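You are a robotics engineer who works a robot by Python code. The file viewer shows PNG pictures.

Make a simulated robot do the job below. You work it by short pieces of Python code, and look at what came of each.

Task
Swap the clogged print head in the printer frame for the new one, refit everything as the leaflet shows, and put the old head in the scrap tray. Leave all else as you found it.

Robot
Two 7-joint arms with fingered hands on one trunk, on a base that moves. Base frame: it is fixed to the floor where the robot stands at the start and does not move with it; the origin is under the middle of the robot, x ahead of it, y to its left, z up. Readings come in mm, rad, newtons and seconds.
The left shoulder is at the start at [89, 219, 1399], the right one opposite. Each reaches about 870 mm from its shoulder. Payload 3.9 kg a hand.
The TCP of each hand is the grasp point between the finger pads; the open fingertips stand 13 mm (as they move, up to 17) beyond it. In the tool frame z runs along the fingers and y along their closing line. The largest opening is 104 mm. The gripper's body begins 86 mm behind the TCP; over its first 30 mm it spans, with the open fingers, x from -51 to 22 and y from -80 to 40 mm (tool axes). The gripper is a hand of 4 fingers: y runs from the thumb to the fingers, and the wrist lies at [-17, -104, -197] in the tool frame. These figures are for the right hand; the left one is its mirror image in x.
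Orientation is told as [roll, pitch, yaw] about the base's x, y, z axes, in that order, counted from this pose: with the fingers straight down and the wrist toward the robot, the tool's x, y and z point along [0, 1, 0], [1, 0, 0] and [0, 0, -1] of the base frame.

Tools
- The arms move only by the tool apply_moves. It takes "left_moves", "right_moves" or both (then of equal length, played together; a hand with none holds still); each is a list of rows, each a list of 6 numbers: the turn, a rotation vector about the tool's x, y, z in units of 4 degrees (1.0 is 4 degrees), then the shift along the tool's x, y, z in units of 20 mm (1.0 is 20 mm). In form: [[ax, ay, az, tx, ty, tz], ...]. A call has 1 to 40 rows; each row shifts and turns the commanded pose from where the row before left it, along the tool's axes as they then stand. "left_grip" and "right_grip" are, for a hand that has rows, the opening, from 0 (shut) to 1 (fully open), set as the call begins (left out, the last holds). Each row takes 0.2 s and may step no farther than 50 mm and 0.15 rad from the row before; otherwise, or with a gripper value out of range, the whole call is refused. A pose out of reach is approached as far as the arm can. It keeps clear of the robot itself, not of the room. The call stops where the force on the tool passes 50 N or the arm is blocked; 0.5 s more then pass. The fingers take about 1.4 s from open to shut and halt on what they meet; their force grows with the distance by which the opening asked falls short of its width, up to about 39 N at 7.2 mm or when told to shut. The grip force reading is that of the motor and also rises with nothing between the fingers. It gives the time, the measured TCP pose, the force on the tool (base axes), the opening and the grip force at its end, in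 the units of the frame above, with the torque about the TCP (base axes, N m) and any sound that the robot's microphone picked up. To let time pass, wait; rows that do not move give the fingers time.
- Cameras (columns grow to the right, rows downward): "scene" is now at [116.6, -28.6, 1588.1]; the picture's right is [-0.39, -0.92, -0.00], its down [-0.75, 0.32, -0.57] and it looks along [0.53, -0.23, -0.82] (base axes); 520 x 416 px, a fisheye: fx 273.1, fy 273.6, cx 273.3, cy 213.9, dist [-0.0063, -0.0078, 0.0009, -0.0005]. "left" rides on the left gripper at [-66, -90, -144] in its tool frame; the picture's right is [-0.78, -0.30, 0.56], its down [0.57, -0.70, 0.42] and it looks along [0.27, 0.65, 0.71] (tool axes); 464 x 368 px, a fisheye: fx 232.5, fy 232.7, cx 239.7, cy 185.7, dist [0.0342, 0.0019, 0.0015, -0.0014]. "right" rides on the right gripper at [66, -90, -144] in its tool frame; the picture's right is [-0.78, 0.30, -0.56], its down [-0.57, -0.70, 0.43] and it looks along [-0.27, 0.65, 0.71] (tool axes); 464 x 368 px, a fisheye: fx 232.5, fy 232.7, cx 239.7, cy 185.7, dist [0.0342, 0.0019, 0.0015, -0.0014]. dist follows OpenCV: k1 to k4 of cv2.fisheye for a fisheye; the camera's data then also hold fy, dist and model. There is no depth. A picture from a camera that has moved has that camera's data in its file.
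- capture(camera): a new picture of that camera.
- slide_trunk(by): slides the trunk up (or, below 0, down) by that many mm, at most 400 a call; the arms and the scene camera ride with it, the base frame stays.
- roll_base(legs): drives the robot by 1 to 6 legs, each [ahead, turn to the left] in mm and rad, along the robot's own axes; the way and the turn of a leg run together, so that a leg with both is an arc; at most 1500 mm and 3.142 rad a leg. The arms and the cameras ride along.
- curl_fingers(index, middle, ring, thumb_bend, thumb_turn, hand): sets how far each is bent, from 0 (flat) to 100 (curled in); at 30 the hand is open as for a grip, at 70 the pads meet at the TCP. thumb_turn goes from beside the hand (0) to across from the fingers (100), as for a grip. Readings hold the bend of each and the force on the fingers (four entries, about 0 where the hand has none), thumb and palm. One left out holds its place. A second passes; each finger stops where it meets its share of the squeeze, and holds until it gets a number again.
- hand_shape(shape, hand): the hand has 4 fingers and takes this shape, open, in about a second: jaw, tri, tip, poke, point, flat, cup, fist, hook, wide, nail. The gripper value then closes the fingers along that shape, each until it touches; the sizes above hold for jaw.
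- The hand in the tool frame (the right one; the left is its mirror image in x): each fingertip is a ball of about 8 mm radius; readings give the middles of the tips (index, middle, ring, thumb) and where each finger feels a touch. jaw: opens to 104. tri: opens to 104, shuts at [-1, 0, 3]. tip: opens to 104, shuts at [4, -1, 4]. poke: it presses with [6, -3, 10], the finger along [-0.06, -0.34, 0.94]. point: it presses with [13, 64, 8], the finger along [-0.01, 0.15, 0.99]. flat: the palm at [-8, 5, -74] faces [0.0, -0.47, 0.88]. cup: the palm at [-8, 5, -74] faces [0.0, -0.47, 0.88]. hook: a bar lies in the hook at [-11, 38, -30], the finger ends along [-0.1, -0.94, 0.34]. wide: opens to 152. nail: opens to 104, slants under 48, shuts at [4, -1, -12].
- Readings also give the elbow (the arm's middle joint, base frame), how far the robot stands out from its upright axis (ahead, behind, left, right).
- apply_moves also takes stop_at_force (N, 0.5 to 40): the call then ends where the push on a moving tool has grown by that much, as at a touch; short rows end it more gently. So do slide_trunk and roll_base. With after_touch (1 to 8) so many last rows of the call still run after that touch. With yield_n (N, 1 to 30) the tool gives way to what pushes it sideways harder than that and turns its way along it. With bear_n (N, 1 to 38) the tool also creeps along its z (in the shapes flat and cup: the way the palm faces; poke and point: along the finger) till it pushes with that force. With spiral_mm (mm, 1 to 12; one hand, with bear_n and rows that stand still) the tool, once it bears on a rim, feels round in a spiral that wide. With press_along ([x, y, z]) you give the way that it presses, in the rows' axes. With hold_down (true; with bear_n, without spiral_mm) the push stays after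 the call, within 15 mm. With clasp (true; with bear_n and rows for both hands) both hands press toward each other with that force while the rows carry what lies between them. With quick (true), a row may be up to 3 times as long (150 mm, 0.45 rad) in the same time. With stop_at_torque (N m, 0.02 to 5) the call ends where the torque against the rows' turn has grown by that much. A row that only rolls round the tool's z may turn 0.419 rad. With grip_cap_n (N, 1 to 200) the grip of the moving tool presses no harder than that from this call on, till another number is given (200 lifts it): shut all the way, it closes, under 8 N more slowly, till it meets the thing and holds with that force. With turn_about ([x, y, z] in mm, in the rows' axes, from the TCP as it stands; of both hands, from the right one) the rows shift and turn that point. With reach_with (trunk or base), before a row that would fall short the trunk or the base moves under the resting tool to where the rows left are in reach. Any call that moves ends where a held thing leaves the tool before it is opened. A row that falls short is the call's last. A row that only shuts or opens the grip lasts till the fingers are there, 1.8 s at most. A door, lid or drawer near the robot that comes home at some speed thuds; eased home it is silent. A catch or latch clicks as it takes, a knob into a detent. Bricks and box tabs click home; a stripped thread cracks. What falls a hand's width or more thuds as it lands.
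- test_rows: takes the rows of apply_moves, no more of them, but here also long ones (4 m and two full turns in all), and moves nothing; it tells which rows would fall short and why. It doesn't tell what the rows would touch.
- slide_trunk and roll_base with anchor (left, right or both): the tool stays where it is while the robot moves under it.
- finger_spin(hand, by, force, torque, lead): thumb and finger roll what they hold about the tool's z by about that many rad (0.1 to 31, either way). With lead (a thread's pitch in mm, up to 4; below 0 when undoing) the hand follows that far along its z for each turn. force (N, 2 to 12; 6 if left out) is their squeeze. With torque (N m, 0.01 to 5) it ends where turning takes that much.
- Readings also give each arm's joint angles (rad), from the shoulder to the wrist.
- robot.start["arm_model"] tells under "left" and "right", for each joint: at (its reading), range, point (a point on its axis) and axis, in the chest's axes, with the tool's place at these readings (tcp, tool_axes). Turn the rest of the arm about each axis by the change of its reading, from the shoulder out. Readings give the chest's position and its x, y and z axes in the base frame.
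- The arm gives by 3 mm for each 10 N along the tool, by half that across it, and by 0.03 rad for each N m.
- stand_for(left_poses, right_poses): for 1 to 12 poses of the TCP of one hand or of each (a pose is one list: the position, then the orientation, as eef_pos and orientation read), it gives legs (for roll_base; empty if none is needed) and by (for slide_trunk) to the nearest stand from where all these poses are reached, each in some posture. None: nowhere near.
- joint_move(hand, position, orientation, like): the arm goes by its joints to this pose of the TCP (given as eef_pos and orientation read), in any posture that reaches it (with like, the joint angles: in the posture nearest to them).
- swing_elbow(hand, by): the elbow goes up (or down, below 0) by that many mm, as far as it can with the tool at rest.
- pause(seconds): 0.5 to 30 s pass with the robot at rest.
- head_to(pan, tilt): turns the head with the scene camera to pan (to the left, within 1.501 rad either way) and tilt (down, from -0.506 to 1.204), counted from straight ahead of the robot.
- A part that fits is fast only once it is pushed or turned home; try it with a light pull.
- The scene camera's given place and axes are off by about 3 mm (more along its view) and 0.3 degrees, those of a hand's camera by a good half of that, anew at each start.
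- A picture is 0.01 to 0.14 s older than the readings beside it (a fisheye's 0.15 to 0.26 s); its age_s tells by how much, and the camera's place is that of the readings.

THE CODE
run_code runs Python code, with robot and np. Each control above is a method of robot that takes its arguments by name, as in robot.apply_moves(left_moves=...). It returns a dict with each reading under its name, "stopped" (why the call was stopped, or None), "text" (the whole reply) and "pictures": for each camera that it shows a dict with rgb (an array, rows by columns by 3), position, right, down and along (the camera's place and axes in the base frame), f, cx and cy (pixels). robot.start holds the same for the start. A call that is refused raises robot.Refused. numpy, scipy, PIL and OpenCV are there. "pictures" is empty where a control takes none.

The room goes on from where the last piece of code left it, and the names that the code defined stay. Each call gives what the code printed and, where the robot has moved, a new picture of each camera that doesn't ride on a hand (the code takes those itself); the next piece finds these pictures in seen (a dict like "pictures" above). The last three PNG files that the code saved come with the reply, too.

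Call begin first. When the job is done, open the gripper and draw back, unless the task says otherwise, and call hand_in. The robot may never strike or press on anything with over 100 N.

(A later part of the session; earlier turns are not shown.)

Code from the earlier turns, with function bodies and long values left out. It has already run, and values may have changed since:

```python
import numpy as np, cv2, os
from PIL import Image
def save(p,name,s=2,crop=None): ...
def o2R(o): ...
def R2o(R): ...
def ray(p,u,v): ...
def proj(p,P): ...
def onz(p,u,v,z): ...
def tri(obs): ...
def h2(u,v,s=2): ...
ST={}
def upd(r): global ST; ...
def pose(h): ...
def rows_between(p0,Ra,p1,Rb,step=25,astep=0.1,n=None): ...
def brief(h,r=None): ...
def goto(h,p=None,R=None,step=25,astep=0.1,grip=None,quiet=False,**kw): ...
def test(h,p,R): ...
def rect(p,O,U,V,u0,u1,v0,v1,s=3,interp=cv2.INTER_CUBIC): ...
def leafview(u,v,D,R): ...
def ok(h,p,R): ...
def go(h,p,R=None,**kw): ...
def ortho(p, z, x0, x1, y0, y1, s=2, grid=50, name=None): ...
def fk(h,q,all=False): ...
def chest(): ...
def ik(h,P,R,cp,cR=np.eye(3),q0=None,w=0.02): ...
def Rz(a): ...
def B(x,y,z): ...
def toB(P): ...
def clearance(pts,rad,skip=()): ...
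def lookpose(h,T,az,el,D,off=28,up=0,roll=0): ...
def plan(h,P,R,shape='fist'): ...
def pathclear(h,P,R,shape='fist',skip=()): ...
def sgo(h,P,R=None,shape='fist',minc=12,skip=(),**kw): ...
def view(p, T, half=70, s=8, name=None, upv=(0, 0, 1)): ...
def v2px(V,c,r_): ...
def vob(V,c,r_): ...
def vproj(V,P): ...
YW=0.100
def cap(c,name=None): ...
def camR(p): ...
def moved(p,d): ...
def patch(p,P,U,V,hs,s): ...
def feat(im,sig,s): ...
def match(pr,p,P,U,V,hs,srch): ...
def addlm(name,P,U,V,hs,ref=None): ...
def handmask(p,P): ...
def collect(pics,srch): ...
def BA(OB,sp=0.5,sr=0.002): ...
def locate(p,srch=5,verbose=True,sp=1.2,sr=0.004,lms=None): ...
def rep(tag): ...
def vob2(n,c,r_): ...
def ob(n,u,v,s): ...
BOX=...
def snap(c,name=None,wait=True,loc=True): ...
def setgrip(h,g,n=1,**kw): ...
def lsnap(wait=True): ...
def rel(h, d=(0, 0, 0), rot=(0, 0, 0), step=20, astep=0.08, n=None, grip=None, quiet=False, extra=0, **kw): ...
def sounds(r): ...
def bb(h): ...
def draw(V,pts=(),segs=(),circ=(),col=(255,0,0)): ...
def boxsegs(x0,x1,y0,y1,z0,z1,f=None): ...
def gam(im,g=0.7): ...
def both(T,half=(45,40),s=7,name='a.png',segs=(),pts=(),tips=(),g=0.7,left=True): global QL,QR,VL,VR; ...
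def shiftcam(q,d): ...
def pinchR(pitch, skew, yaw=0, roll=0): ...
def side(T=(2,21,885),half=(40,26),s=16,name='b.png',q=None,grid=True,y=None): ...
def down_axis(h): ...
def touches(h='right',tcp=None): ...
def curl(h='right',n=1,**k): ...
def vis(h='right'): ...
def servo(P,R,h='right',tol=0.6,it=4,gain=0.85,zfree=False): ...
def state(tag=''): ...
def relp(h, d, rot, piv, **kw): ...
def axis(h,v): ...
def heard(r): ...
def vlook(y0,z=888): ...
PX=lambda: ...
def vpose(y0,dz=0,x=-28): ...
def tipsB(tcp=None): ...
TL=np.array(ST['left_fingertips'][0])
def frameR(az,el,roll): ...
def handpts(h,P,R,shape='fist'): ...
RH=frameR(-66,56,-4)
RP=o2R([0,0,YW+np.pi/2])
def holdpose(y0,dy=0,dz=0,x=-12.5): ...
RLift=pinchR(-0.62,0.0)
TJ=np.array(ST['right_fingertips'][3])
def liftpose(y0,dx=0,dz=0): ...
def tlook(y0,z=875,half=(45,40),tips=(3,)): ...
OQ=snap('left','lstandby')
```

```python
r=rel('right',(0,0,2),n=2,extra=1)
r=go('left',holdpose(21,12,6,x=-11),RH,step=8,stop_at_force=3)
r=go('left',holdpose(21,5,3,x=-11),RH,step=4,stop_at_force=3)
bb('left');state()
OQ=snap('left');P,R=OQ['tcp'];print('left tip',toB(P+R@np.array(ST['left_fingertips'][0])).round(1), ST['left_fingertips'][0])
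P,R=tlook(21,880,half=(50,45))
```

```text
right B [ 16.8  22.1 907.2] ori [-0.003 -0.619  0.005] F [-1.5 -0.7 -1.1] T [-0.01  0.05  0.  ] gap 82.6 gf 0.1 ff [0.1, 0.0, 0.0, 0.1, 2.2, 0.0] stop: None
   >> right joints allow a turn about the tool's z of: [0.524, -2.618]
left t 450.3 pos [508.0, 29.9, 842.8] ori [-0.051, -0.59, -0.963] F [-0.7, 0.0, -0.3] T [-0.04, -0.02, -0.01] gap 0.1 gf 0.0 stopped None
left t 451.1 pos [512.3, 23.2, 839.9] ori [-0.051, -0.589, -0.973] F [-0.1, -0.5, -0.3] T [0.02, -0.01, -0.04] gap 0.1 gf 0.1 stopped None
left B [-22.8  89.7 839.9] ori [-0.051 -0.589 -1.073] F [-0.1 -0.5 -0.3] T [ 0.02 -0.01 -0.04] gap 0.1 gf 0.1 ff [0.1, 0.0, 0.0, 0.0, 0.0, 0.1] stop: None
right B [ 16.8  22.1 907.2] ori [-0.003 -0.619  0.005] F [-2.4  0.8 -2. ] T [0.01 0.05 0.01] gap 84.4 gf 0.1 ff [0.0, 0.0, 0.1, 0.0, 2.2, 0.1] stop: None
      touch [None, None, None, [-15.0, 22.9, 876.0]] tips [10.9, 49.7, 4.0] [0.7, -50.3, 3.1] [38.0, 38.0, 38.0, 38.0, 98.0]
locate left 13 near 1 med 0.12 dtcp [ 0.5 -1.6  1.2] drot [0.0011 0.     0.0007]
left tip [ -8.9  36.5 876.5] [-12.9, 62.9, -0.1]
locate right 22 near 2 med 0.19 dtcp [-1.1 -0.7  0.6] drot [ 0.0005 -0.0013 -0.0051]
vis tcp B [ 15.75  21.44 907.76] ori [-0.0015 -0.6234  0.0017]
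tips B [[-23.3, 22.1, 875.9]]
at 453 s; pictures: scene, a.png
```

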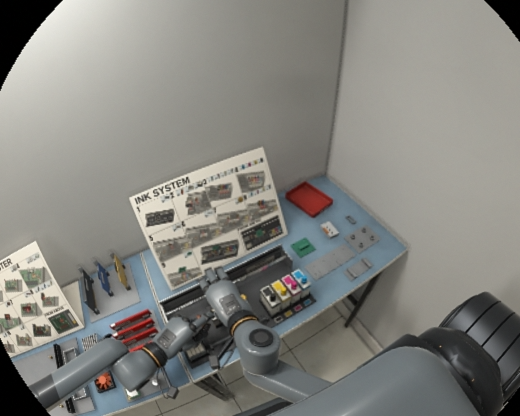

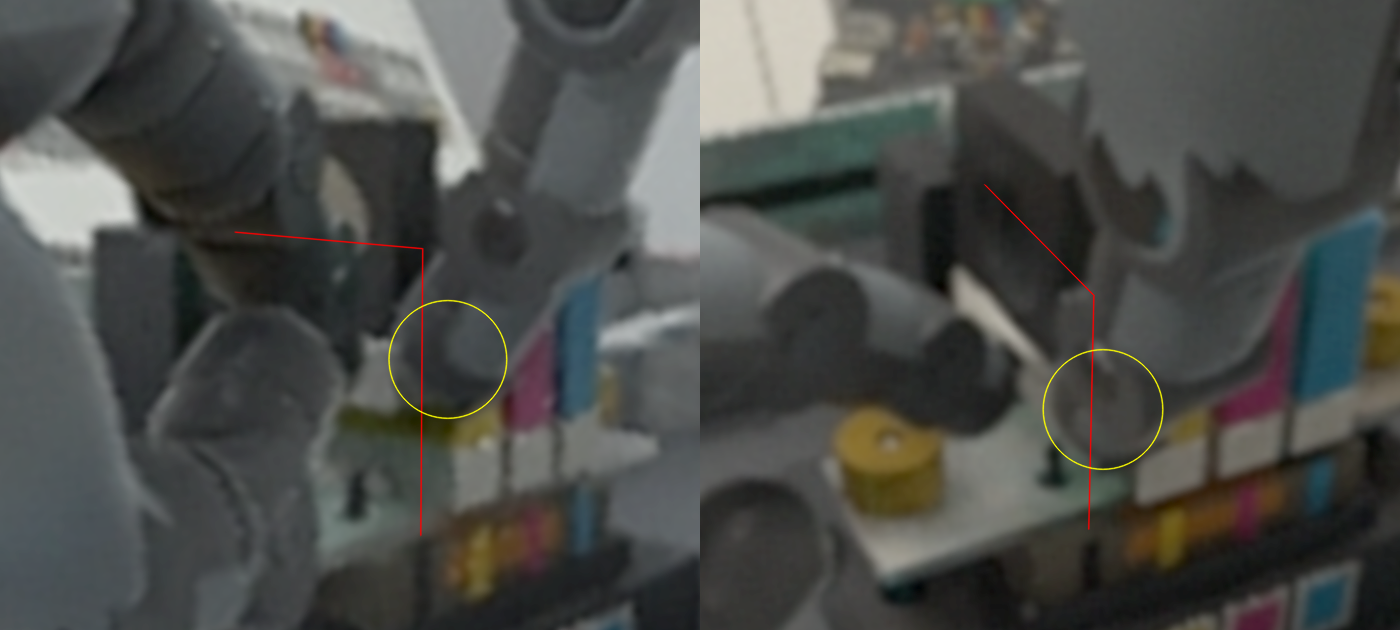

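```python
r=upd(robot.apply_moves(left_moves=[[0]*6]*8,bear_n=2.5,press_along=axis('left',(0,-1,0)),hold_down=True))
print(r['text'][:400])
bb('left');state()
OQ=snap('left');P,R=OQ['tcp'];print('left tip',toB(P+R@np.array(ST['left_fingertips'][0])).round(1), ST['left_fingertips'][0],touches('left',(P,R)))
P,R=tlook(21,880,half=(50,45))
```

```text
time_s: 454.7
left_eef_pos: [511.3, 18.0, 839.9]
left_orientation: [-0.052, -0.592, -0.972]
left_force: [0.5, 1.6, -0.2]
left_mean force: [0.0, 0.83, -0.04]
left_still pressing with: 2.5
left_wrist_torque: [-0.06, 0.01, 0.0]
left_finger_gap: 96.1
left_gripper_force: 0.1
left_shape: point
left_bend: [30.0, 100.0, 100.0, 100.0, 87.0]
left_finger forces: [1.4, 0.0, 0.0, 0.0, 0.0, 0.0]
left_fingertips
left B [-24.3  84.6 839.9] ori [-0.052 -0.592 -1.072] F [ 0.7  1.5 -0.2] T [-0.06  0.02  0.  ] gap 96.1 gf 0.1 ff [1.4, 0.0, 0.0, 0.0, 0.0, 0.0] stop: None
right B [ 16.9  21.9 907.1] ori [-0.003 -0.623  0.006] F [-1.6 -1.2 -1.6] T [-0.05  0.04  0.04] gap 82.5 gf 0.1 ff [0.0, 0.0, 0.0, 0.0, 1.8, 0.1] stop: None
      touch [None, None, None, [-14.9, 22.5, 875.9]] tips [10.9, 49.7, 4.0] [0.7, -50.3, 3.1] [38.0, 38.0, 38.0, 39.0, 98.0]
locate left 13 near 1 med 0.14 dtcp [-1.  -0.7  0.8] drot [0.0009 0.0009 0.002 ]
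left tip [-12.4  33.2 874.9] [-12.3, 61.3, 1.4] [[-13.7, 24.3, 873.3], None, None, None]
locate right 22 near 3 med 0.18 dtcp [-0.8 -0.9  0.3] drot [ 0.0005 -0.0021 -0.0048]
vis tcp B [ 15.78  21.38 907.67] ori [-0.0017 -0.6222  0.003 ]
tips B [[-23.3, 22.0, 875.8]]
at 456 s; pictures: scene, a.png
```

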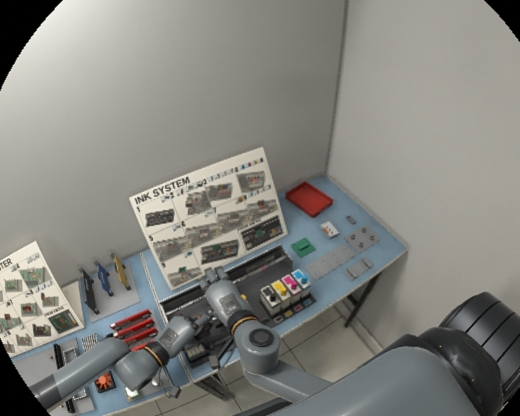

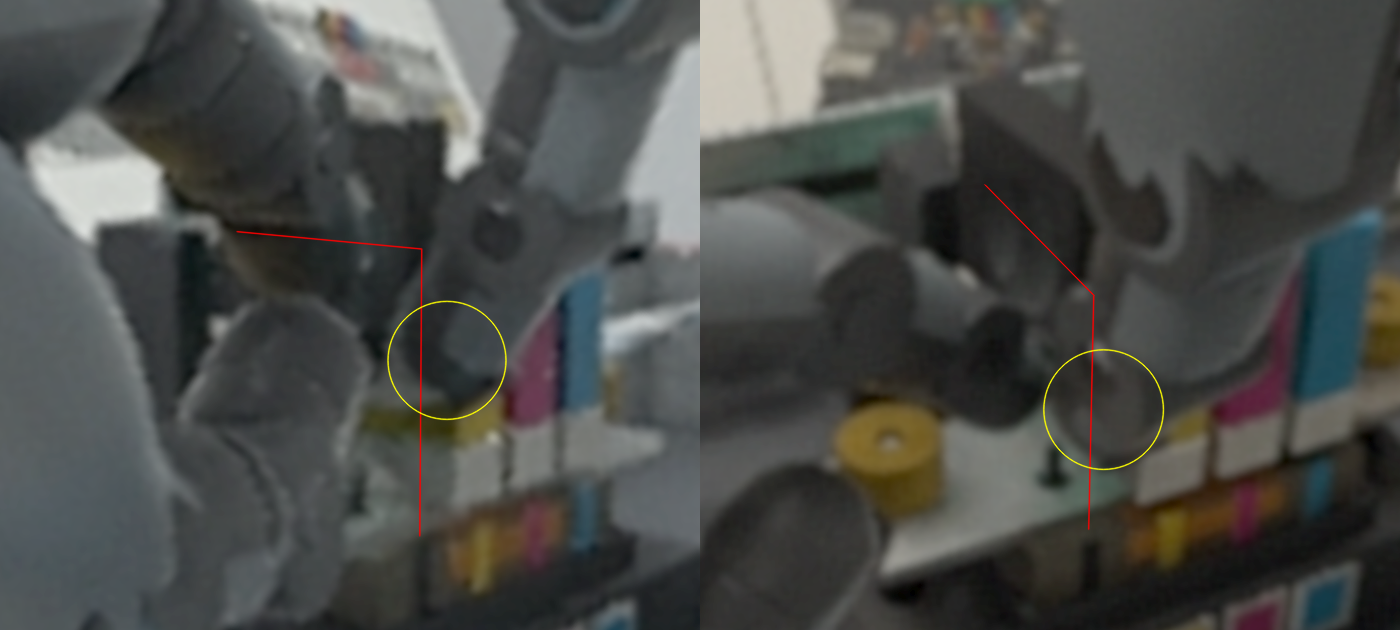

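```python
r=upd(robot.pause(seconds=2));bb('left');print(ST['left_fingertips'][0],touches('left'))
r=rel('right',(-8,0,0),n=4,extra=1)
state();bb('left')
OQ=snap('left');P,R=OQ['tcp'];print('left tip',toB(P+R@np.array(ST['left_fingertips'][0])).round(1), ST['left_fingertips'][0],touches('left',(P,R)))
P,R=tlook(21,880,half=(50,45))
```

```text
left B [-24.8  84.7 840.3] ori [-0.049 -0.59  -1.073] F [-1.1  1.8  0.1] T [-0.07  0.01  0.02] gap 96.1 gf 0.1 ff [2.5, 0.1, 0.1, 0.0, 0.1, 0.0] stop: None
[-12.3, 63.4, -1.0] [[-12.6, 23.4, 875.4], None, None, None]
right B [  9.8  21.2 908.8] ori [-0.003 -0.622  0.006] F [-0.9 -0.  -0.3] T [ 0.07 -0.03 -0.01] gap 84.1 gf 0.0 ff [0.0, 0.0, 0.0, 0.0, 0.0, 0.0] stop: None
   >> right joints allow a turn about the tool's z of: [0.524, -2.618]
right B [  9.7  21.5 908.8] ori [-0.003 -0.622  0.006] F [-0.2 -0.2  0.1] T [ 0.04 -0.    0.03] gap 84.1 gf 0.1 ff [0.0, 0.0, 0.1, 0.0, 0.0, 0.1] stop: None
      touch [None, None, None, [-22.0, 21.6, 878.1]] tips [10.9, 49.7, 4.0] [0.7, -50.3, 3.1] [38.0, 38.0, 38.0, 38.0, 98.0]
left B [-24.1  84.4 840.3] ori [-0.05  -0.593 -1.072] F [-0.6  3.6  0.5] T [-0.15 -0.05  0.01] gap 0.0 gf 0.0 ff [3.6, 0.1, 0.1, 0.1, 0.0, 0.0] stop: None
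locate left 12 near 0 med 0.12 dtcp [ 0.  -1.1  0.8] drot [ 0.0019 -0.0015 -0.0017]
left tip [-11.   32.3 876.8] [-12.6, 62.3, -0.2] [[-11.7, 21.6, 875.7], None, None, None]
locate right 22 near 2 med 0.19 dtcp [ 0.3 -1.1  0.5] drot [ 0.0009 -0.0017 -0.0056]
vis tcp B [ 10.    20.32 909.45] ori [-0.0021 -0.6238 -0.0001]
tips B [[-29.0, 21.0, 877.5]]
at 461 s; pictures: scene, a.png
```

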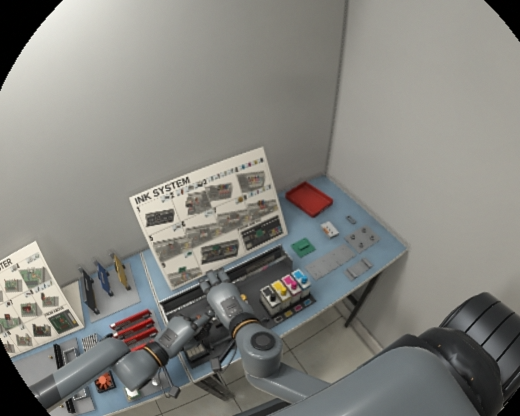

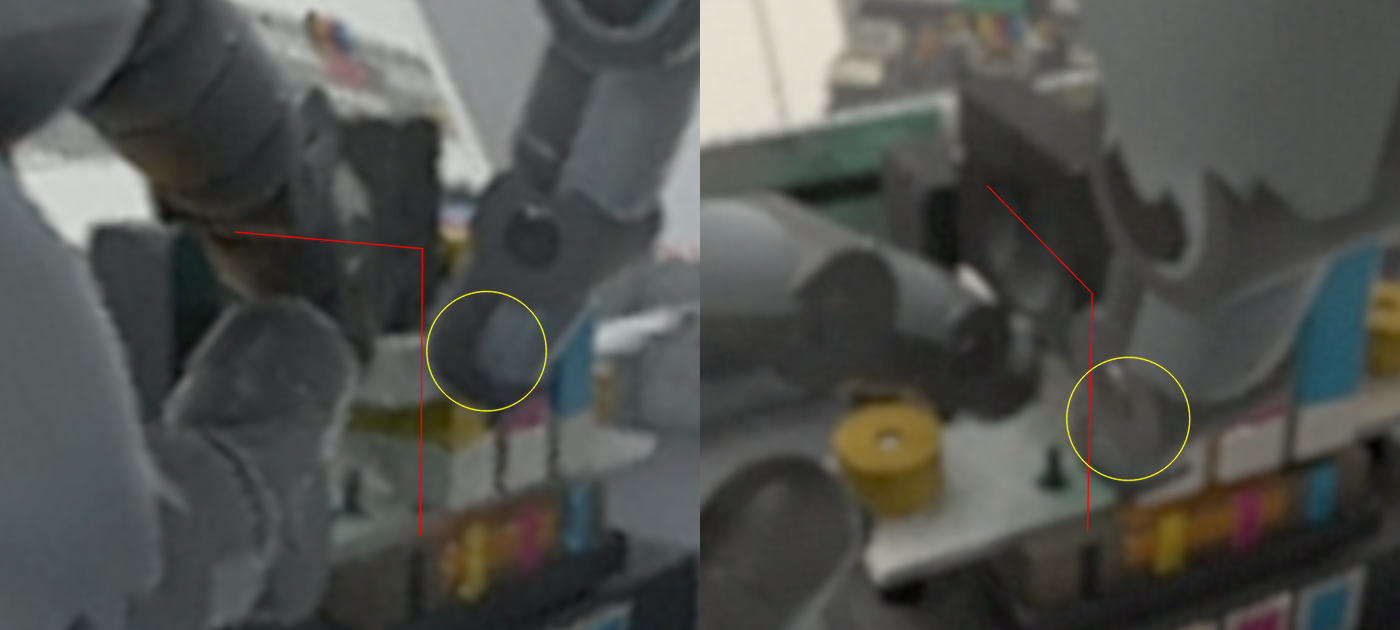

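```python
r=rel('right',(-8,0,15),step=8)
r=rel('right',(0,0,55),step=15)
r=upd(robot.hand_shape(shape='tri',hand='right'))
setgrip('right',0.22)
bb('left')
r=go('right',B(3,10,965),RP,step=15,astep=0.1)
bb('right');bb('left')
OQ=snap('left');P,R=OQ['tcp'];print('left tip',toB(P+R@np.array(ST['left_fingertips'][0])).round(1), ST['left_fingertips'][0],touches('left',(P,R)))
P,R=both(B(0,21,905),half=(50,65),s=6,tips=(0,1,3))
print(ST['right_fingertips'])
```

```text
right B [  1.3  22.1 921.8] ori [-0.003 -0.622  0.006] F [-0.4 -0.2  0.2] T [ 0.01  0.02 -0.05] gap 84.1 gf 0.0 ff [0.0, 0.1, 0.1, 0.0, 0.0, 0.1] stop: None
   >> right joints allow a turn about the tool's z of: [0.524, -3.84]
right B [  2.   21.6 976.4] ori [-0.003 -0.622  0.008] F [ 1.5  0.1 -0.2] T [ 0.02 -0.05  0.01] gap 84.1 gf 0.2 ff [0.0, 0.0, 0.1, 0.1, 0.0, 0.0] stop: None
   >> right joints allow a turn about the tool's z of: [0.524, -5.76]
left B [-23.8  85.9 840.6] ori [-0.052 -0.593 -1.072] F [-0.8  3.3  0.6] T [-0.11  0.01  0.  ] gap 0.1 gf 0.0 ff [2.8, 0.0, 0.0, 0.1, 0.0, 0.0] stop: None
right t 470.9 pos [547.4, -53.2, 965.1] ori [-0.004, -0.002, 1.664] F [-0.4, -0.6, -0.3] T [-0.02, 0.0, -0.03] gap 21.6 gf 0.0 stopped None
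right B [  4.5  10.1 965.1] ori [-0.004 -0.002  1.564] F [-0.5 -0.6 -0.3] T [-0.02  0.   -0.03] gap 21.6 gf 0.0 ff [0.0, 0.0, 0.0, 0.0, 0.1, 0.0] stop: None
left B [-23.9  85.5 841.1] ori [-0.053 -0.595 -1.069] F [ 0.1  3.6 -0.3] T [-0.14  0.    0.1 ] gap 0.1 gf 0.1 ff [3.0, 0.0, 0.0, 0.0, 0.0, 0.0] stop: None
locate left 22 near 1 med 0.15 dtcp [ 0.3 -1.2  0.6] drot [0.0022 0.002  0.0023]
left tip [-10.6  33.6 876.9] [-13.2, 61.7, -0.3] [[-11.1, 22.8, 875.7], None, None, None]
locate right 10 near 1 med 0.2 dtcp [-1.9 -0.3 -0.3] drot [ 0.0023 -0.0001 -0.002 ]
vis tcp B [  2.47  10.01 964.68] ori [-0.0033 -0.0053  1.561 ]
tips B [[-5.7, 28.4, 961.4], [14.1, 28.7, 961.1], [2.9, -9.3, 962.1]]
[[8.4, 18.3, 3.4], [-11.4, 18.8, 3.7], [-30.4, -6.9, -53.8], [-0.6, -19.3, 2.5]]
at 472 s; pictures: scene, a.png
```

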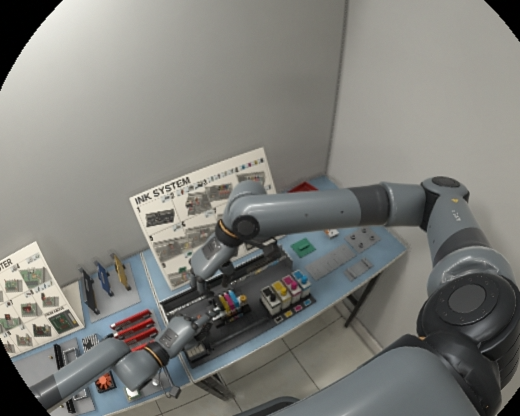

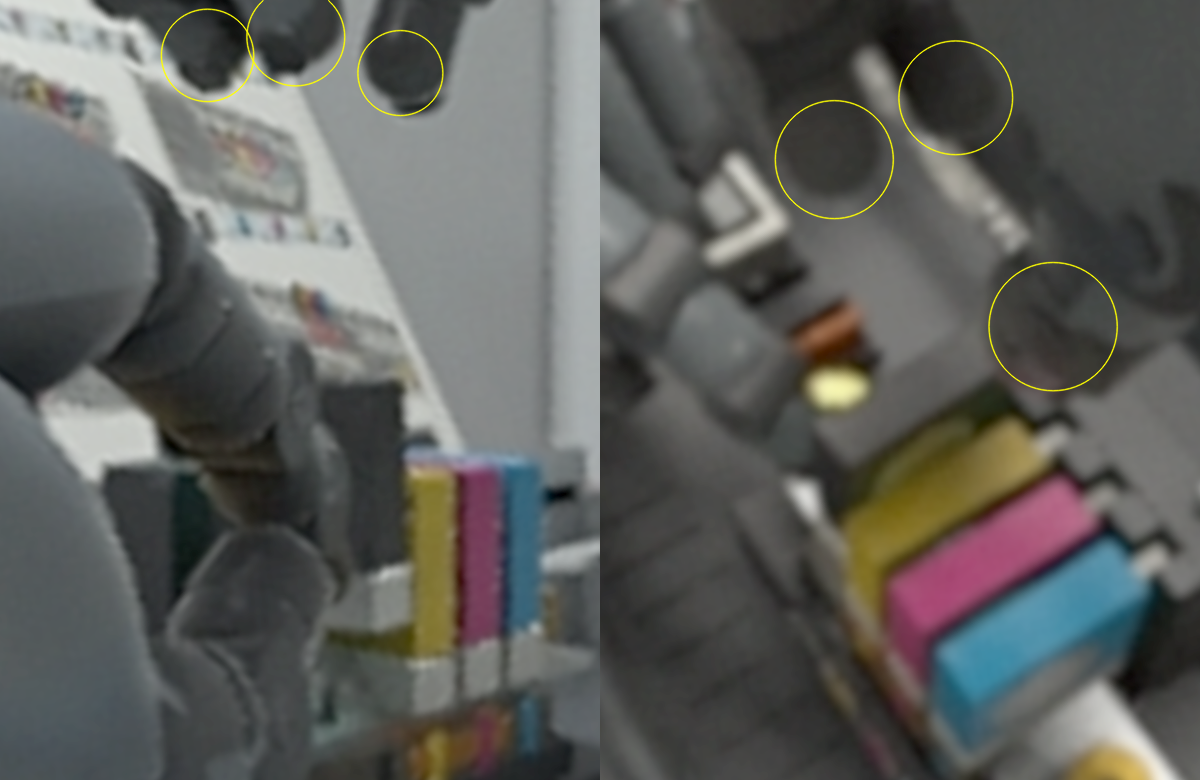

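```python
setgrip('right',0.19)
r=go('right',B(2.5,19,925),RP,step=10,stop_at_force=3)
bb('right');bb('left')
OQ=snap('left')
P,R=both(B(0,19,905),half=(45,45),s=7,tips=(0,1,3),segs=[(B(-18,23,907.5),B(-18,12.4,907.5)),(B(-18,23,907.5),B(18,25.5,907.5)),(B(-18,12.4,907.5),B(18,15,907.5))])
print(ST['right_fingertips'])
```

```text
right t 474.5 pos [542.1, -45.9, 925.0] ori [0.001, 0.003, 1.67] F [-0.3, -0.9, 0.0] T [0.03, -0.01, -0.01] gap 20.5 gf 0.1 stopped None
right B [ -0.   17.9 925. ] ori [0.001 0.003 1.57 ] F [-0.4 -0.9  0. ] T [ 0.03 -0.01 -0.01] gap 20.5 gf 0.1 ff [0.0, 0.0, 0.0, 0.0, 0.0, 0.1] stop: None
left B [-24.6  83.9 840.9] ori [-0.053 -0.595 -1.069] F [-0.1  2.5  0.4] T [-0.16 -0.01  0.05] gap 96.3 gf 0.0 ff [2.7, 0.1, 0.0, 0.1, 0.1, 0.0] stop: None
locate left 8 near 1 med 0.11 dtcp [ 0.  -1.   0.8] drot [0.0028 0.0027 0.0017]
locate right 6 near 0 med 0.15 dtcp [ 0.3  0.2 -0.7] drot [ 0.0012  0.0009 -0.0003]
vis tcp B [  0.7   18.26 925.22] ori [-0.0002  0.0017  1.5697]
tips B [[-6.9, 35.9, 921.1], [11.9, 35.9, 921.1], [-0.2, -0.3, 922.2]]
[[7.6, 17.6, 4.1], [-11.2, 17.7, 4.1], [-30.4, -6.9, -53.8], [0.9, -18.6, 3.1]]
at 476 s; pictures: scene, a.png
```

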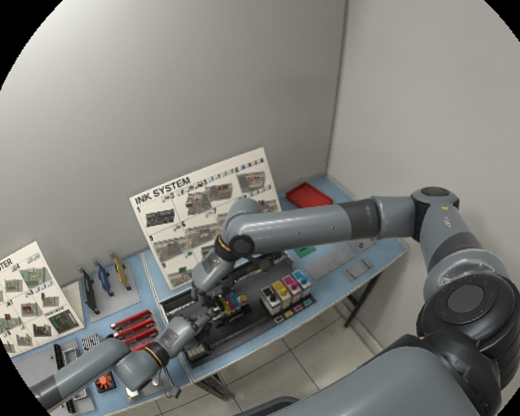

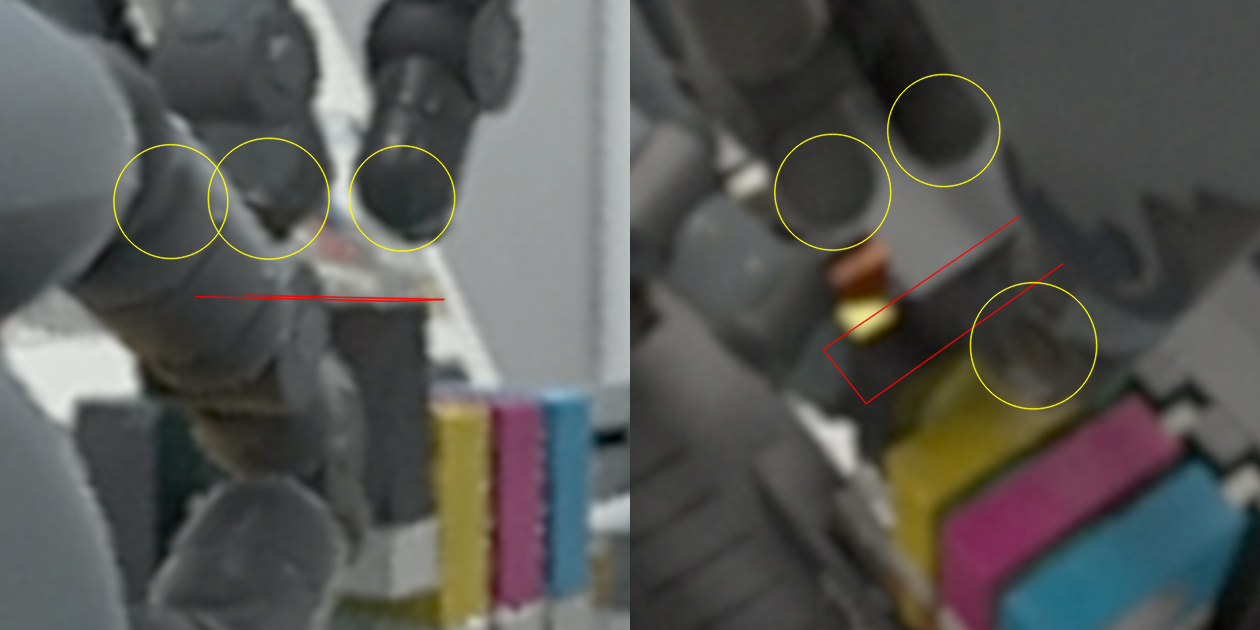

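```python
r=go('right',B(2.0,19,904.5),RP,step=4,stop_at_force=2.5)
bb('right');bb('left');print(touches())
OQ=snap('left')
P,R=both(B(0,19,900),half=(45,45),s=7,tips=(0,1,3),segs=[(B(-18,23,907.5),B(-18,12.4,907.5)),(B(-18,23,907.5),B(18,25.5,907.5)),(B(-18,12.4,907.5),B(18,15,907.5))])
print(ST['right_fingertips'])
```

```text
right t 477.1 pos [544.9, -45.3, 903.9] ori [-0.001, 0.003, 1.67] F [1.5, -0.4, 1.1] T [0.05, -0.04, -0.04] gap 20.5 gf 0.2 stopped None
right B [  2.8  18.2 903.9] ori [-0.001  0.003  1.57 ] F [ 1.5 -0.5  1.1] T [ 0.05 -0.04 -0.04] gap 20.5 gf 0.2 ff [0.1, 0.0, 0.0, 0.1, 0.1, 0.0] stop: None
left B [-23.3  85.2 841. ] ori [-0.052 -0.593 -1.071] F [-1.6  2.4  0.1] T [-0.08 -0.03  0.02] gap 0.1 gf 0.2 ff [2.4, 0.0, 0.1, 0.0, 0.0, 0.0] stop: None
[[-9.9, 38.0, 892.9], None, None, None]
locate left 9 near 1 med 0.09 dtcp [-0.2 -1.3  1.3] drot [ 0.0012  0.0008 -0.0002]
locate right 5 near 0 med 0.13 dtcp [-1.   0.5 -0. ] drot [-0.0005  0.0002  0.0023]
vis tcp B [  1.53  18.69 903.9 ] ori [-0.0008  0.0035  1.5723]
tips B [[-7.4, 36.6, 898.8], [12.7, 36.4, 899.7], [0.7, 0.1, 900.9]]
[[8.9, 17.9, 5.0], [-11.2, 17.7, 4.1], [-30.4, -6.9, -53.8], [0.9, -18.6, 3.1]]
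at 478 s; pictures: scene, a.png
```

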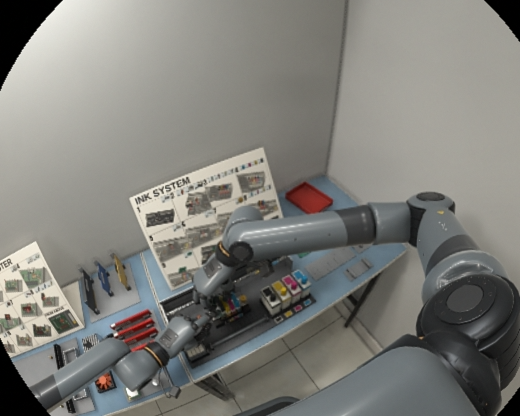

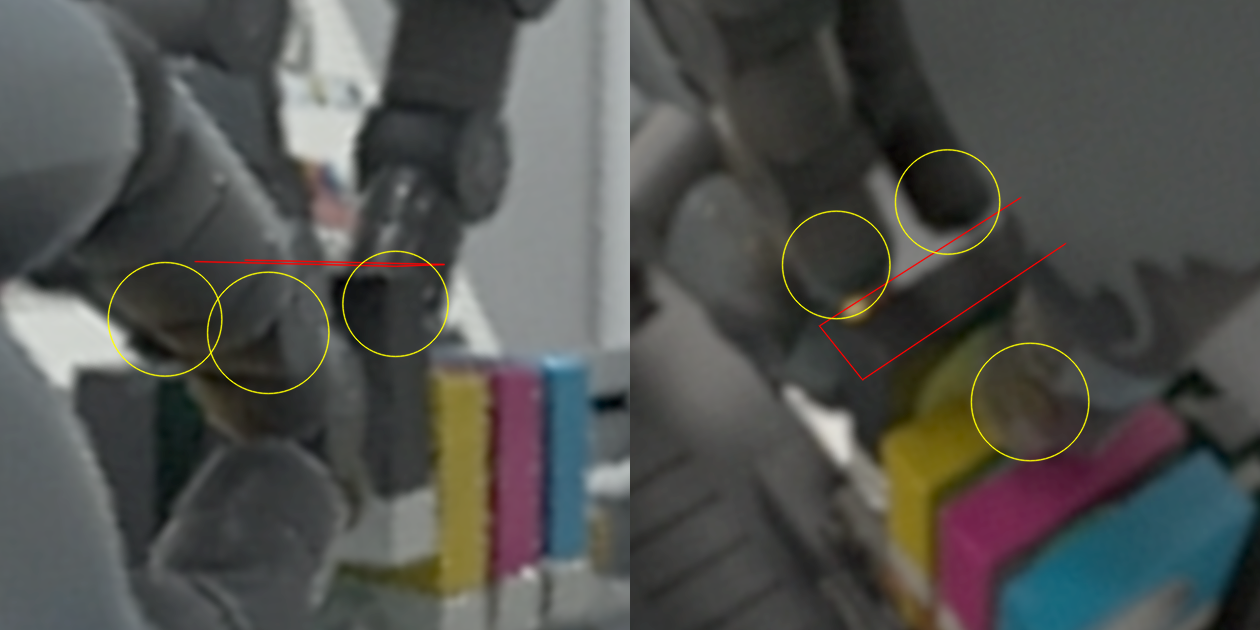

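```python
r=setgrip('right',0.0,n=3,grip_cap_n=10)
state();bb('left');print(ST['right_fingertips'])
OQ=snap('left')
P,R=both(B(0,19,900),half=(45,45),s=7,tips=(0,1,3))
```

```text
right B [  1.9  19.1 903.6] ori [-0.001  0.003  1.572] F [-0.4  1.3 -0.2] T [-0.01 -0.01  0.05] gap 6.5 gf 9.9 ff [3.7, 5.5, 0.1, 0.0, 9.0, 0.0] stop: None
      touch [[-5.4, 24.0, 899.3], [14.2, 25.1, 899.7], None, [1.6, 13.6, 900.4]] tips [8.2, 10.7, 4.2] [0.0, -11.9, 2.9] [68.0, 67.0, 100.0, 68.0, 100.0]
left B [-23.   85.1 841. ] ori [-0.053 -0.594 -1.073] F [-0.8  2.7  0.1] T [-0.05  0.    0.05] gap 96.1 gf 0.0 ff [2.1, 0.0, 0.0, 0.0, 0.0, 0.1] stop: None
[[8.2, 10.7, 4.2], [-10.7, 11.4, 4.0], [-29.6, -7.5, -61.4], [0.0, -11.9, 2.9]]
locate left 8 near 1 med 0.08 dtcp [ 0.  -1.6  1.2] drot [ 0.002  -0.      0.0008]
locate right 5 near 0 med 0.11 dtcp [-0.9  0.6 -0.2] drot [-0.0002  0.0005  0.002 ]
vis tcp B [  1.13  19.93 903.45] ori [-0.0005  0.0032  1.574 ]
tips B [[-7.1, 30.6, 899.2], [11.8, 31.3, 899.4], [1.2, 8.0, 900.6]]
at 481 s; pictures: scene, a.png
```

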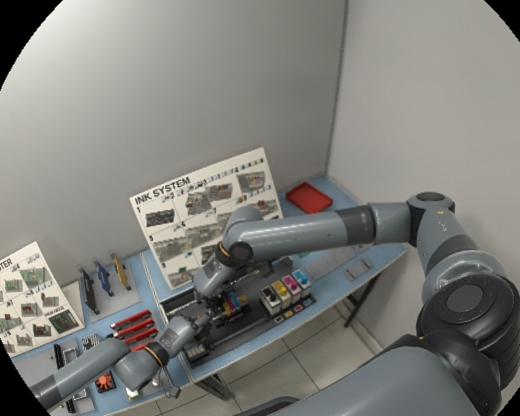

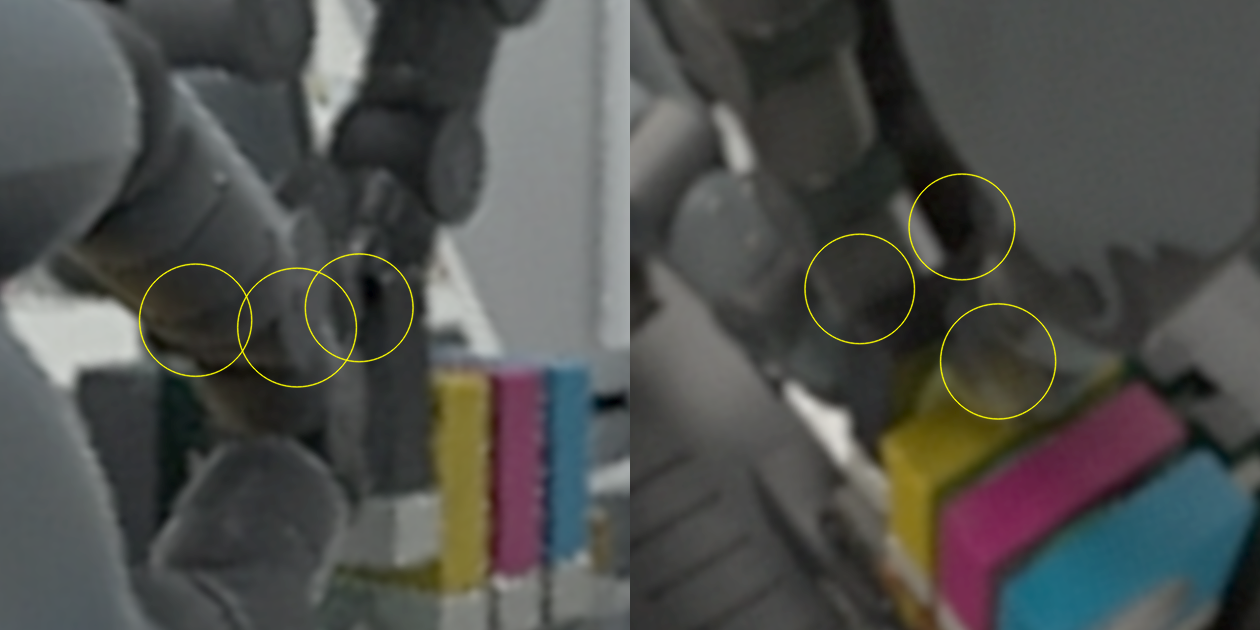

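```python
r=rel('left',(-6,16,0),n=5)
r=rel('left',(-8,14,4),n=3)
state()
r=rel('right',(0,1.5,14),n=6,stop_at_force=4)
state()
r=rel('right',(0,0,26),n=8,stop_at_force=4)
state()
OQ=snap('left')
P,R=both(B(0,19,910),half=(50,55),s=7,tips=(0,1,3))
```

```text
left B [-30.6  99.9 840.4] ori [-0.051 -0.594 -1.072] F [-0.  -0.3 -0.1] T [ 0.02 -0.01 -0.02] gap 96.1 gf 0.0 ff [0.0, 0.1, 0.1, 0.1, 0.0, 0.0] stop: None
   >> left joints allow a turn about the tool's z of: [1.222, -1.222]
left B [-38.7 115.  842.9] ori [-0.051 -0.592 -1.069] F [ 0.3 -0.8 -0.5] T [-0.01  0.03  0.05] gap 96.1 gf 0.1 ff [0.0, 0.0, 0.0, 0.0, 0.0, 0.0] stop: None
   >> left joints allow a turn about the tool's z of: [1.222, -1.222]
right B [  2.   19.3 903.6] ori [-0.001  0.001  1.57 ] F [-1.4  1.   0.2] T [ 0.02 -0.    0.02] gap 6.3 gf 10.6 ff [4.6, 5.4, 0.0, 0.0, 8.8, 0.0] stop: None
      touch [[-4.8, 23.7, 900.0], [13.2, 25.8, 899.4], None, [1.4, 13.4, 899.8]] tips [8.2, 10.7, 4.2] [0.0, -11.9, 2.9] [68.0, 67.0, 100.0, 68.0, 100.0]
right B [  2.5  20.1 918. ] ori [-0.001  0.001  1.57 ] F [-0.1  1.1 -0.8] T [-0.04  0.   -0.01] gap 6.7 gf 10.1 ff [5.2, 4.3, 0.0, 0.0, 9.5, 0.0] stop: None
   >> right joints allow a turn about the tool's z of: [2.618, -2.967]
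right B [  2.4  20.  918. ] ori [-0.001  0.003  1.57 ] F [-0.3  0.4 -0.4] T [-0.02  0.    0.  ] gap 6.5 gf 10.1 ff [5.4, 4.4, 0.0, 0.1, 9.6, 0.0] stop: None
      touch [[-5.6, 25.3, 915.0], [13.7, 26.7, 913.9], None, [1.6, 13.8, 914.2]] tips [8.2, 10.7, 4.2] [0.0, -11.9, 2.9] [69.0, 67.0, 100.0, 68.0, 100.0]
right B [  2.1  19.8 944. ] ori [-0.001  0.003  1.57 ] F [-1.  -0.3 -0.2] T [ 0.01 -0.04  0.01] gap 6.3 gf 10.4 ff [5.3, 4.4, 0.1, 0.0, 9.5, 0.0] stop: None
   >> right joints allow a turn about the tool's z of: [2.269, -2.967]
right B [  2.1  19.7 944. ] ori [-0.001  0.003  1.57 ] F [0.2 0.1 0.5] T [0.   0.   0.01] gap 6.3 gf 10.0 ff [5.3, 4.2, 0.1, 0.0, 9.5, 0.0] stop: None
      touch [[-6.3, 24.5, 940.7], [12.8, 25.6, 940.2], None, [1.3, 13.7, 941.3]] tips [8.2, 10.7, 4.2] [0.0, -11.9, 2.9] [69.0, 67.0, 100.0, 68.0, 100.0]
locate left 8 near 0 med 0.09 dtcp [ 1.1 -1.1  0.5] drot [ 0.0036 -0.0023 -0.0032]
locate right 7 near 0 med 0.21 dtcp [ 0.3  0.6 -0.5] drot [ 0.0009 -0.001   0.0009]
vis tcp B [  2.39  20.42 943.53] ori [-0.0021  0.0022  1.5709]
tips B [[-5.8, 31.1, 939.3], [13.1, 31.6, 939.3], [2.4, 8.5, 940.7]]
at 489 s; pictures: scene, a.png
```

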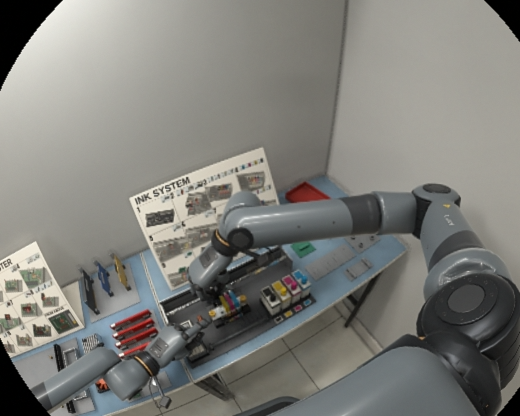

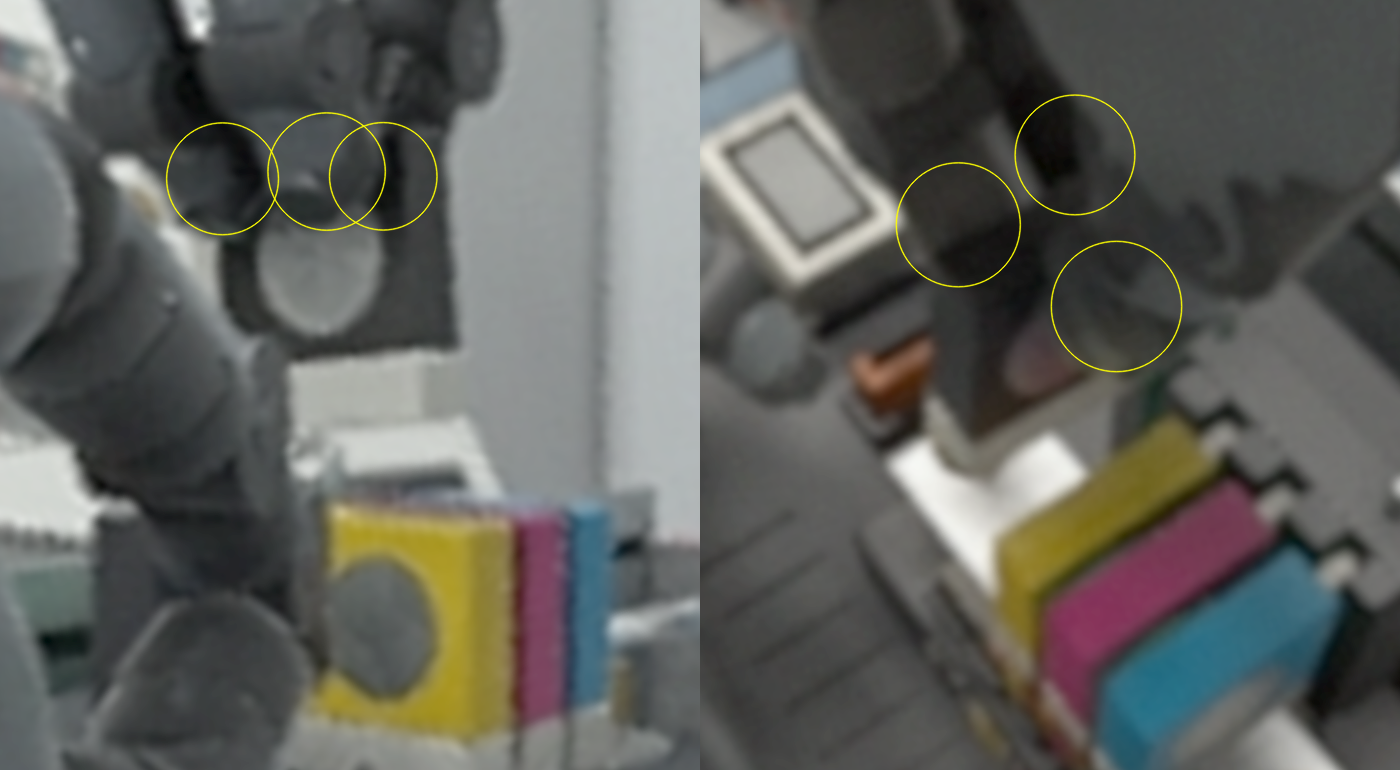

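```python
print(BOX)
cp,cR=chest();print(cp)
for y in (-287,-330,-373,-416):
    for z in (960,842):
        P=B(0,y,z)
        q,e,mg,pts=ik('right',P,RP,cp,cR)
        print(y,z,'ik',round(e,1),q.round(2),'mg',mg.min().round(2),mg.argmin()+1,'elbB',toB(pts[3]).round(),clearance(*handpts('right',P,RP,'tri' if False else 'fist')))
print(test('right',B(0,-287,975),RP))
print(ST['right_elbow'],ST['right_joints'] if 'right_joints' in ST else [k for k in ST if k.startswith('right')])
```

```text
{'table': (-130, 420, -700, 900, 801), 'frame': (-100, 110, -230, 170, 811), 'back': (78, 95, -230, 165, 882), 'tanks': (-68, 0, -220, -88, 908), 'carr': (-25, 80, -54, 54, 899), 'left': (-90, 35, 70, 165, 840), 'other': (-130, 400, 170, 900, 845), 'sideL': (30, 95, 150, 165, 862), 'sideR': (30, 95, -228, -215, 862)}
[ 100.8    0.3 1292.8]
-287 960 ik 0.0 [ 0.35  1.33 -0.46  1.72  1.98 -1.35 -1.42] mg 0.66 6 elbB [-328. -400. 1229.] ('tanks', 78)
-287 842 ik 0.0 [ 0.34  1.1  -0.58  1.49  1.82 -1.28 -1.58] mg 0.73 6 elbB [-311. -373. 1168.] ('sideR', 19)
-330 960 ik 0.0 [ 0.37  1.34 -0.47  1.59  2.02 -1.41 -1.53] mg 0.6 6 elbB [-325. -400. 1234.] ('tanks', 105)
-330 842 ik 0.0 [ 0.37  1.1  -0.57  1.35  1.85 -1.34 -1.69] mg 0.67 6 elbB [-304. -373. 1171.] ('table', 51)
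-373 960 ik 0.0 [ 0.43  1.34 -0.51  1.44  2.05 -1.48 -1.64] mg 0.53 6 elbB [-317. -399. 1239.] ('wall', 93)
-373 842 ik 0.0 [ 0.43  1.09 -0.58  1.17  1.88 -1.41 -1.81] mg 0.59 6 elbB [-290. -371. 1174.] ('table', 51)
-416 960 ik 0.0 [ 0.52  1.33 -0.59  1.25  2.07 -1.55 -1.76] mg 0.46 6 elbB [-302. -397. 1242.] ('wall', 50)
-416 842 ik 0.0 [ 0.53  1.05 -0.61  0.93  1.88 -1.5  -1.95] mg 0.51 6 elbB [-266. -362. 1177.] ('wall', 50)
every row is in reach
right fingertips at the last pose, as now bent (base frame): [[565.0, -338.0, 969.0], [584.0, -336.0, 969.0], [605.0, -350.0, 1037.0], [576.0, -360.0, 970.0]]
[371.5, -427.4, 1203.2] ['right_eef_pos', 'right_orientation', 'right_force', 'right_wrist_torque', 'right_finger_gap', 'right_gripper_force', 'right_shape', 'right_bend', 'right_finger forces', 'right_fingertips', 'right_joint angles', 'right_elbow', "right joints allow a turn about the tool's z of", 'right_mean force', 'right_touch']
at 489 s; pictures: scene
```

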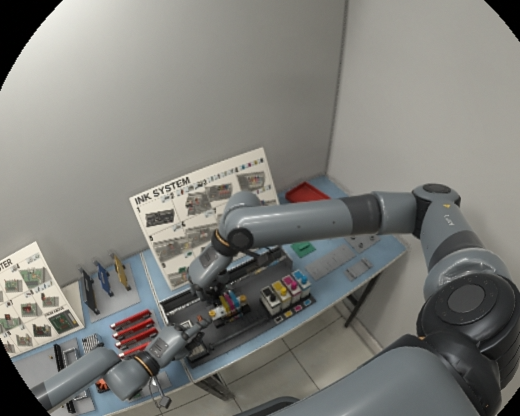

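```python
r=go('right',B(2,20,1000),RP,step=15)
r=go('right',B(0,-300,1000),RP,step=25)
r=go('right',B(0,-330,900),RP,step=20)
bb('right')
q=snap('right','rack1')
Image.fromarray(gam(q['rgb'],0.8)).resize((928,736),Image.LANCZOS).save('b.png')
```

```text
right t 490.6 pos [544.7, -42.1, 998.3] ori [0.004, -0.005, 1.679] F [-0.3, -0.3, -0.2] T [0.02, 0.02, -0.01] gap 6.3 gf 10.1 stopped None
right t 493.8 pos [573.0, -362.4, 1002.1] ori [-0.001, 0.0, 1.668] F [0.2, 0.6, -0.7] T [0.02, 0.0, 0.01] gap 7.0 gf 9.8 stopped None
right t 495.4 pos [574.4, -392.8, 898.5] ori [0.0, 0.0, 1.668] F [-0.3, -0.4, -0.6] T [0.02, -0.02, 0.01] gap 7.0 gf 9.7 stopped None
right B [  -2.5 -330.5  898.5] ori [0.    0.    1.568] F [-0.3 -0.4 -0.6] T [ 0.02 -0.02  0.01] gap 7.0 gf 9.7 ff [5.1, 4.6, 0.1, 0.0, 9.5, 0.0] stop: None
locate right 23 near 2 med 0.18 dtcp [-2.1  1.3  0.7] drot [ 0.0023 -0.0019 -0.005 ]
at 496 s; pictures: scene, b.png
```

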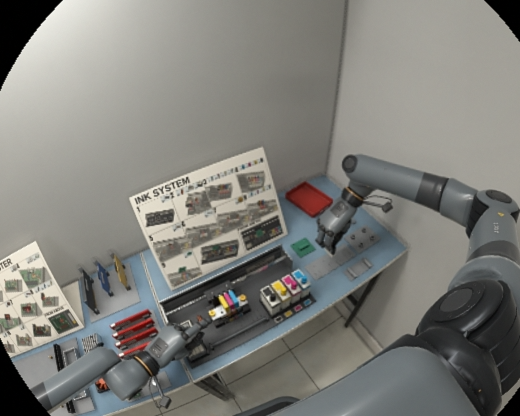

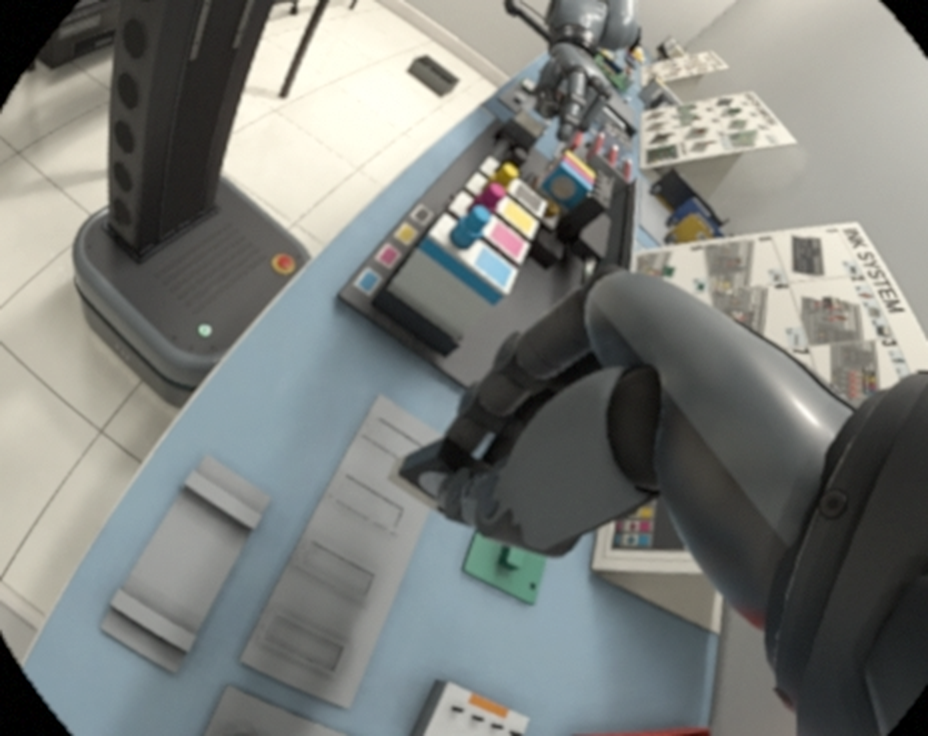

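```python
def orthoB(p,z,x0,x1,y0,y1,s=5,grid=10,name=None,stretch=True,lab=20):
    xs=np.arange(x1,x0,-1/s);ys=np.arange(y1,y0,-1/s)
    G=np.stack(np.broadcast_arrays(xs[:,None],ys[None,:],np.array(z,float)),-1)
    Gb=B(0,0,0)+G@Rz(YW).T
    m=proj(p,Gb).astype(np.float32)
    im=cv2.remap(p['rgb'],m[...,0],m[...,1],cv2.INTER_LANCZOS4)
    if stretch:
        lo,hi=np.percentile(im,[8,97]) if stretch is True else stretch
        im=np.clip((im.astype(float)-lo)/(hi-lo)*255,0,255).astype(np.uint8)
    if grid:
        for x in np.arange(np.ceil(x0/grid)*grid,x1,grid):
            for y in np.arange(np.ceil(y0/grid)*grid,y1,grid):
                cv2.circle(im,(int(round((y1-y)*s)),int(round((x1-x)*s))),1,(255,0,0),-1)
        for x in np.arange(np.ceil(x0/lab)*lab,x1,lab):
            cv2.putText(im,'%g'%x,(2,int((x1-x)*s)+4),0,0.45,(255,60,0),1)
        for y in np.arange(np.ceil(y0/lab)*lab,y1,lab):
            cv2.putText(im,'%g'%y,(int((y1-y)*s)-14,12),0,0.45,(255,60,0),1)
    if name: Image.fromarray(im).save(name)
    return im
print(B(0,0,0),B(0,0,800))
im=orthoB(q,805,-50,50,-450,-250,s=6,name='a.png',stretch=(90,190))
```

```text
[543.896661   -63.72994186   0.        ] [543.896661   -63.72994186 800.        ]
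at 496 s; pictures: a.png
```

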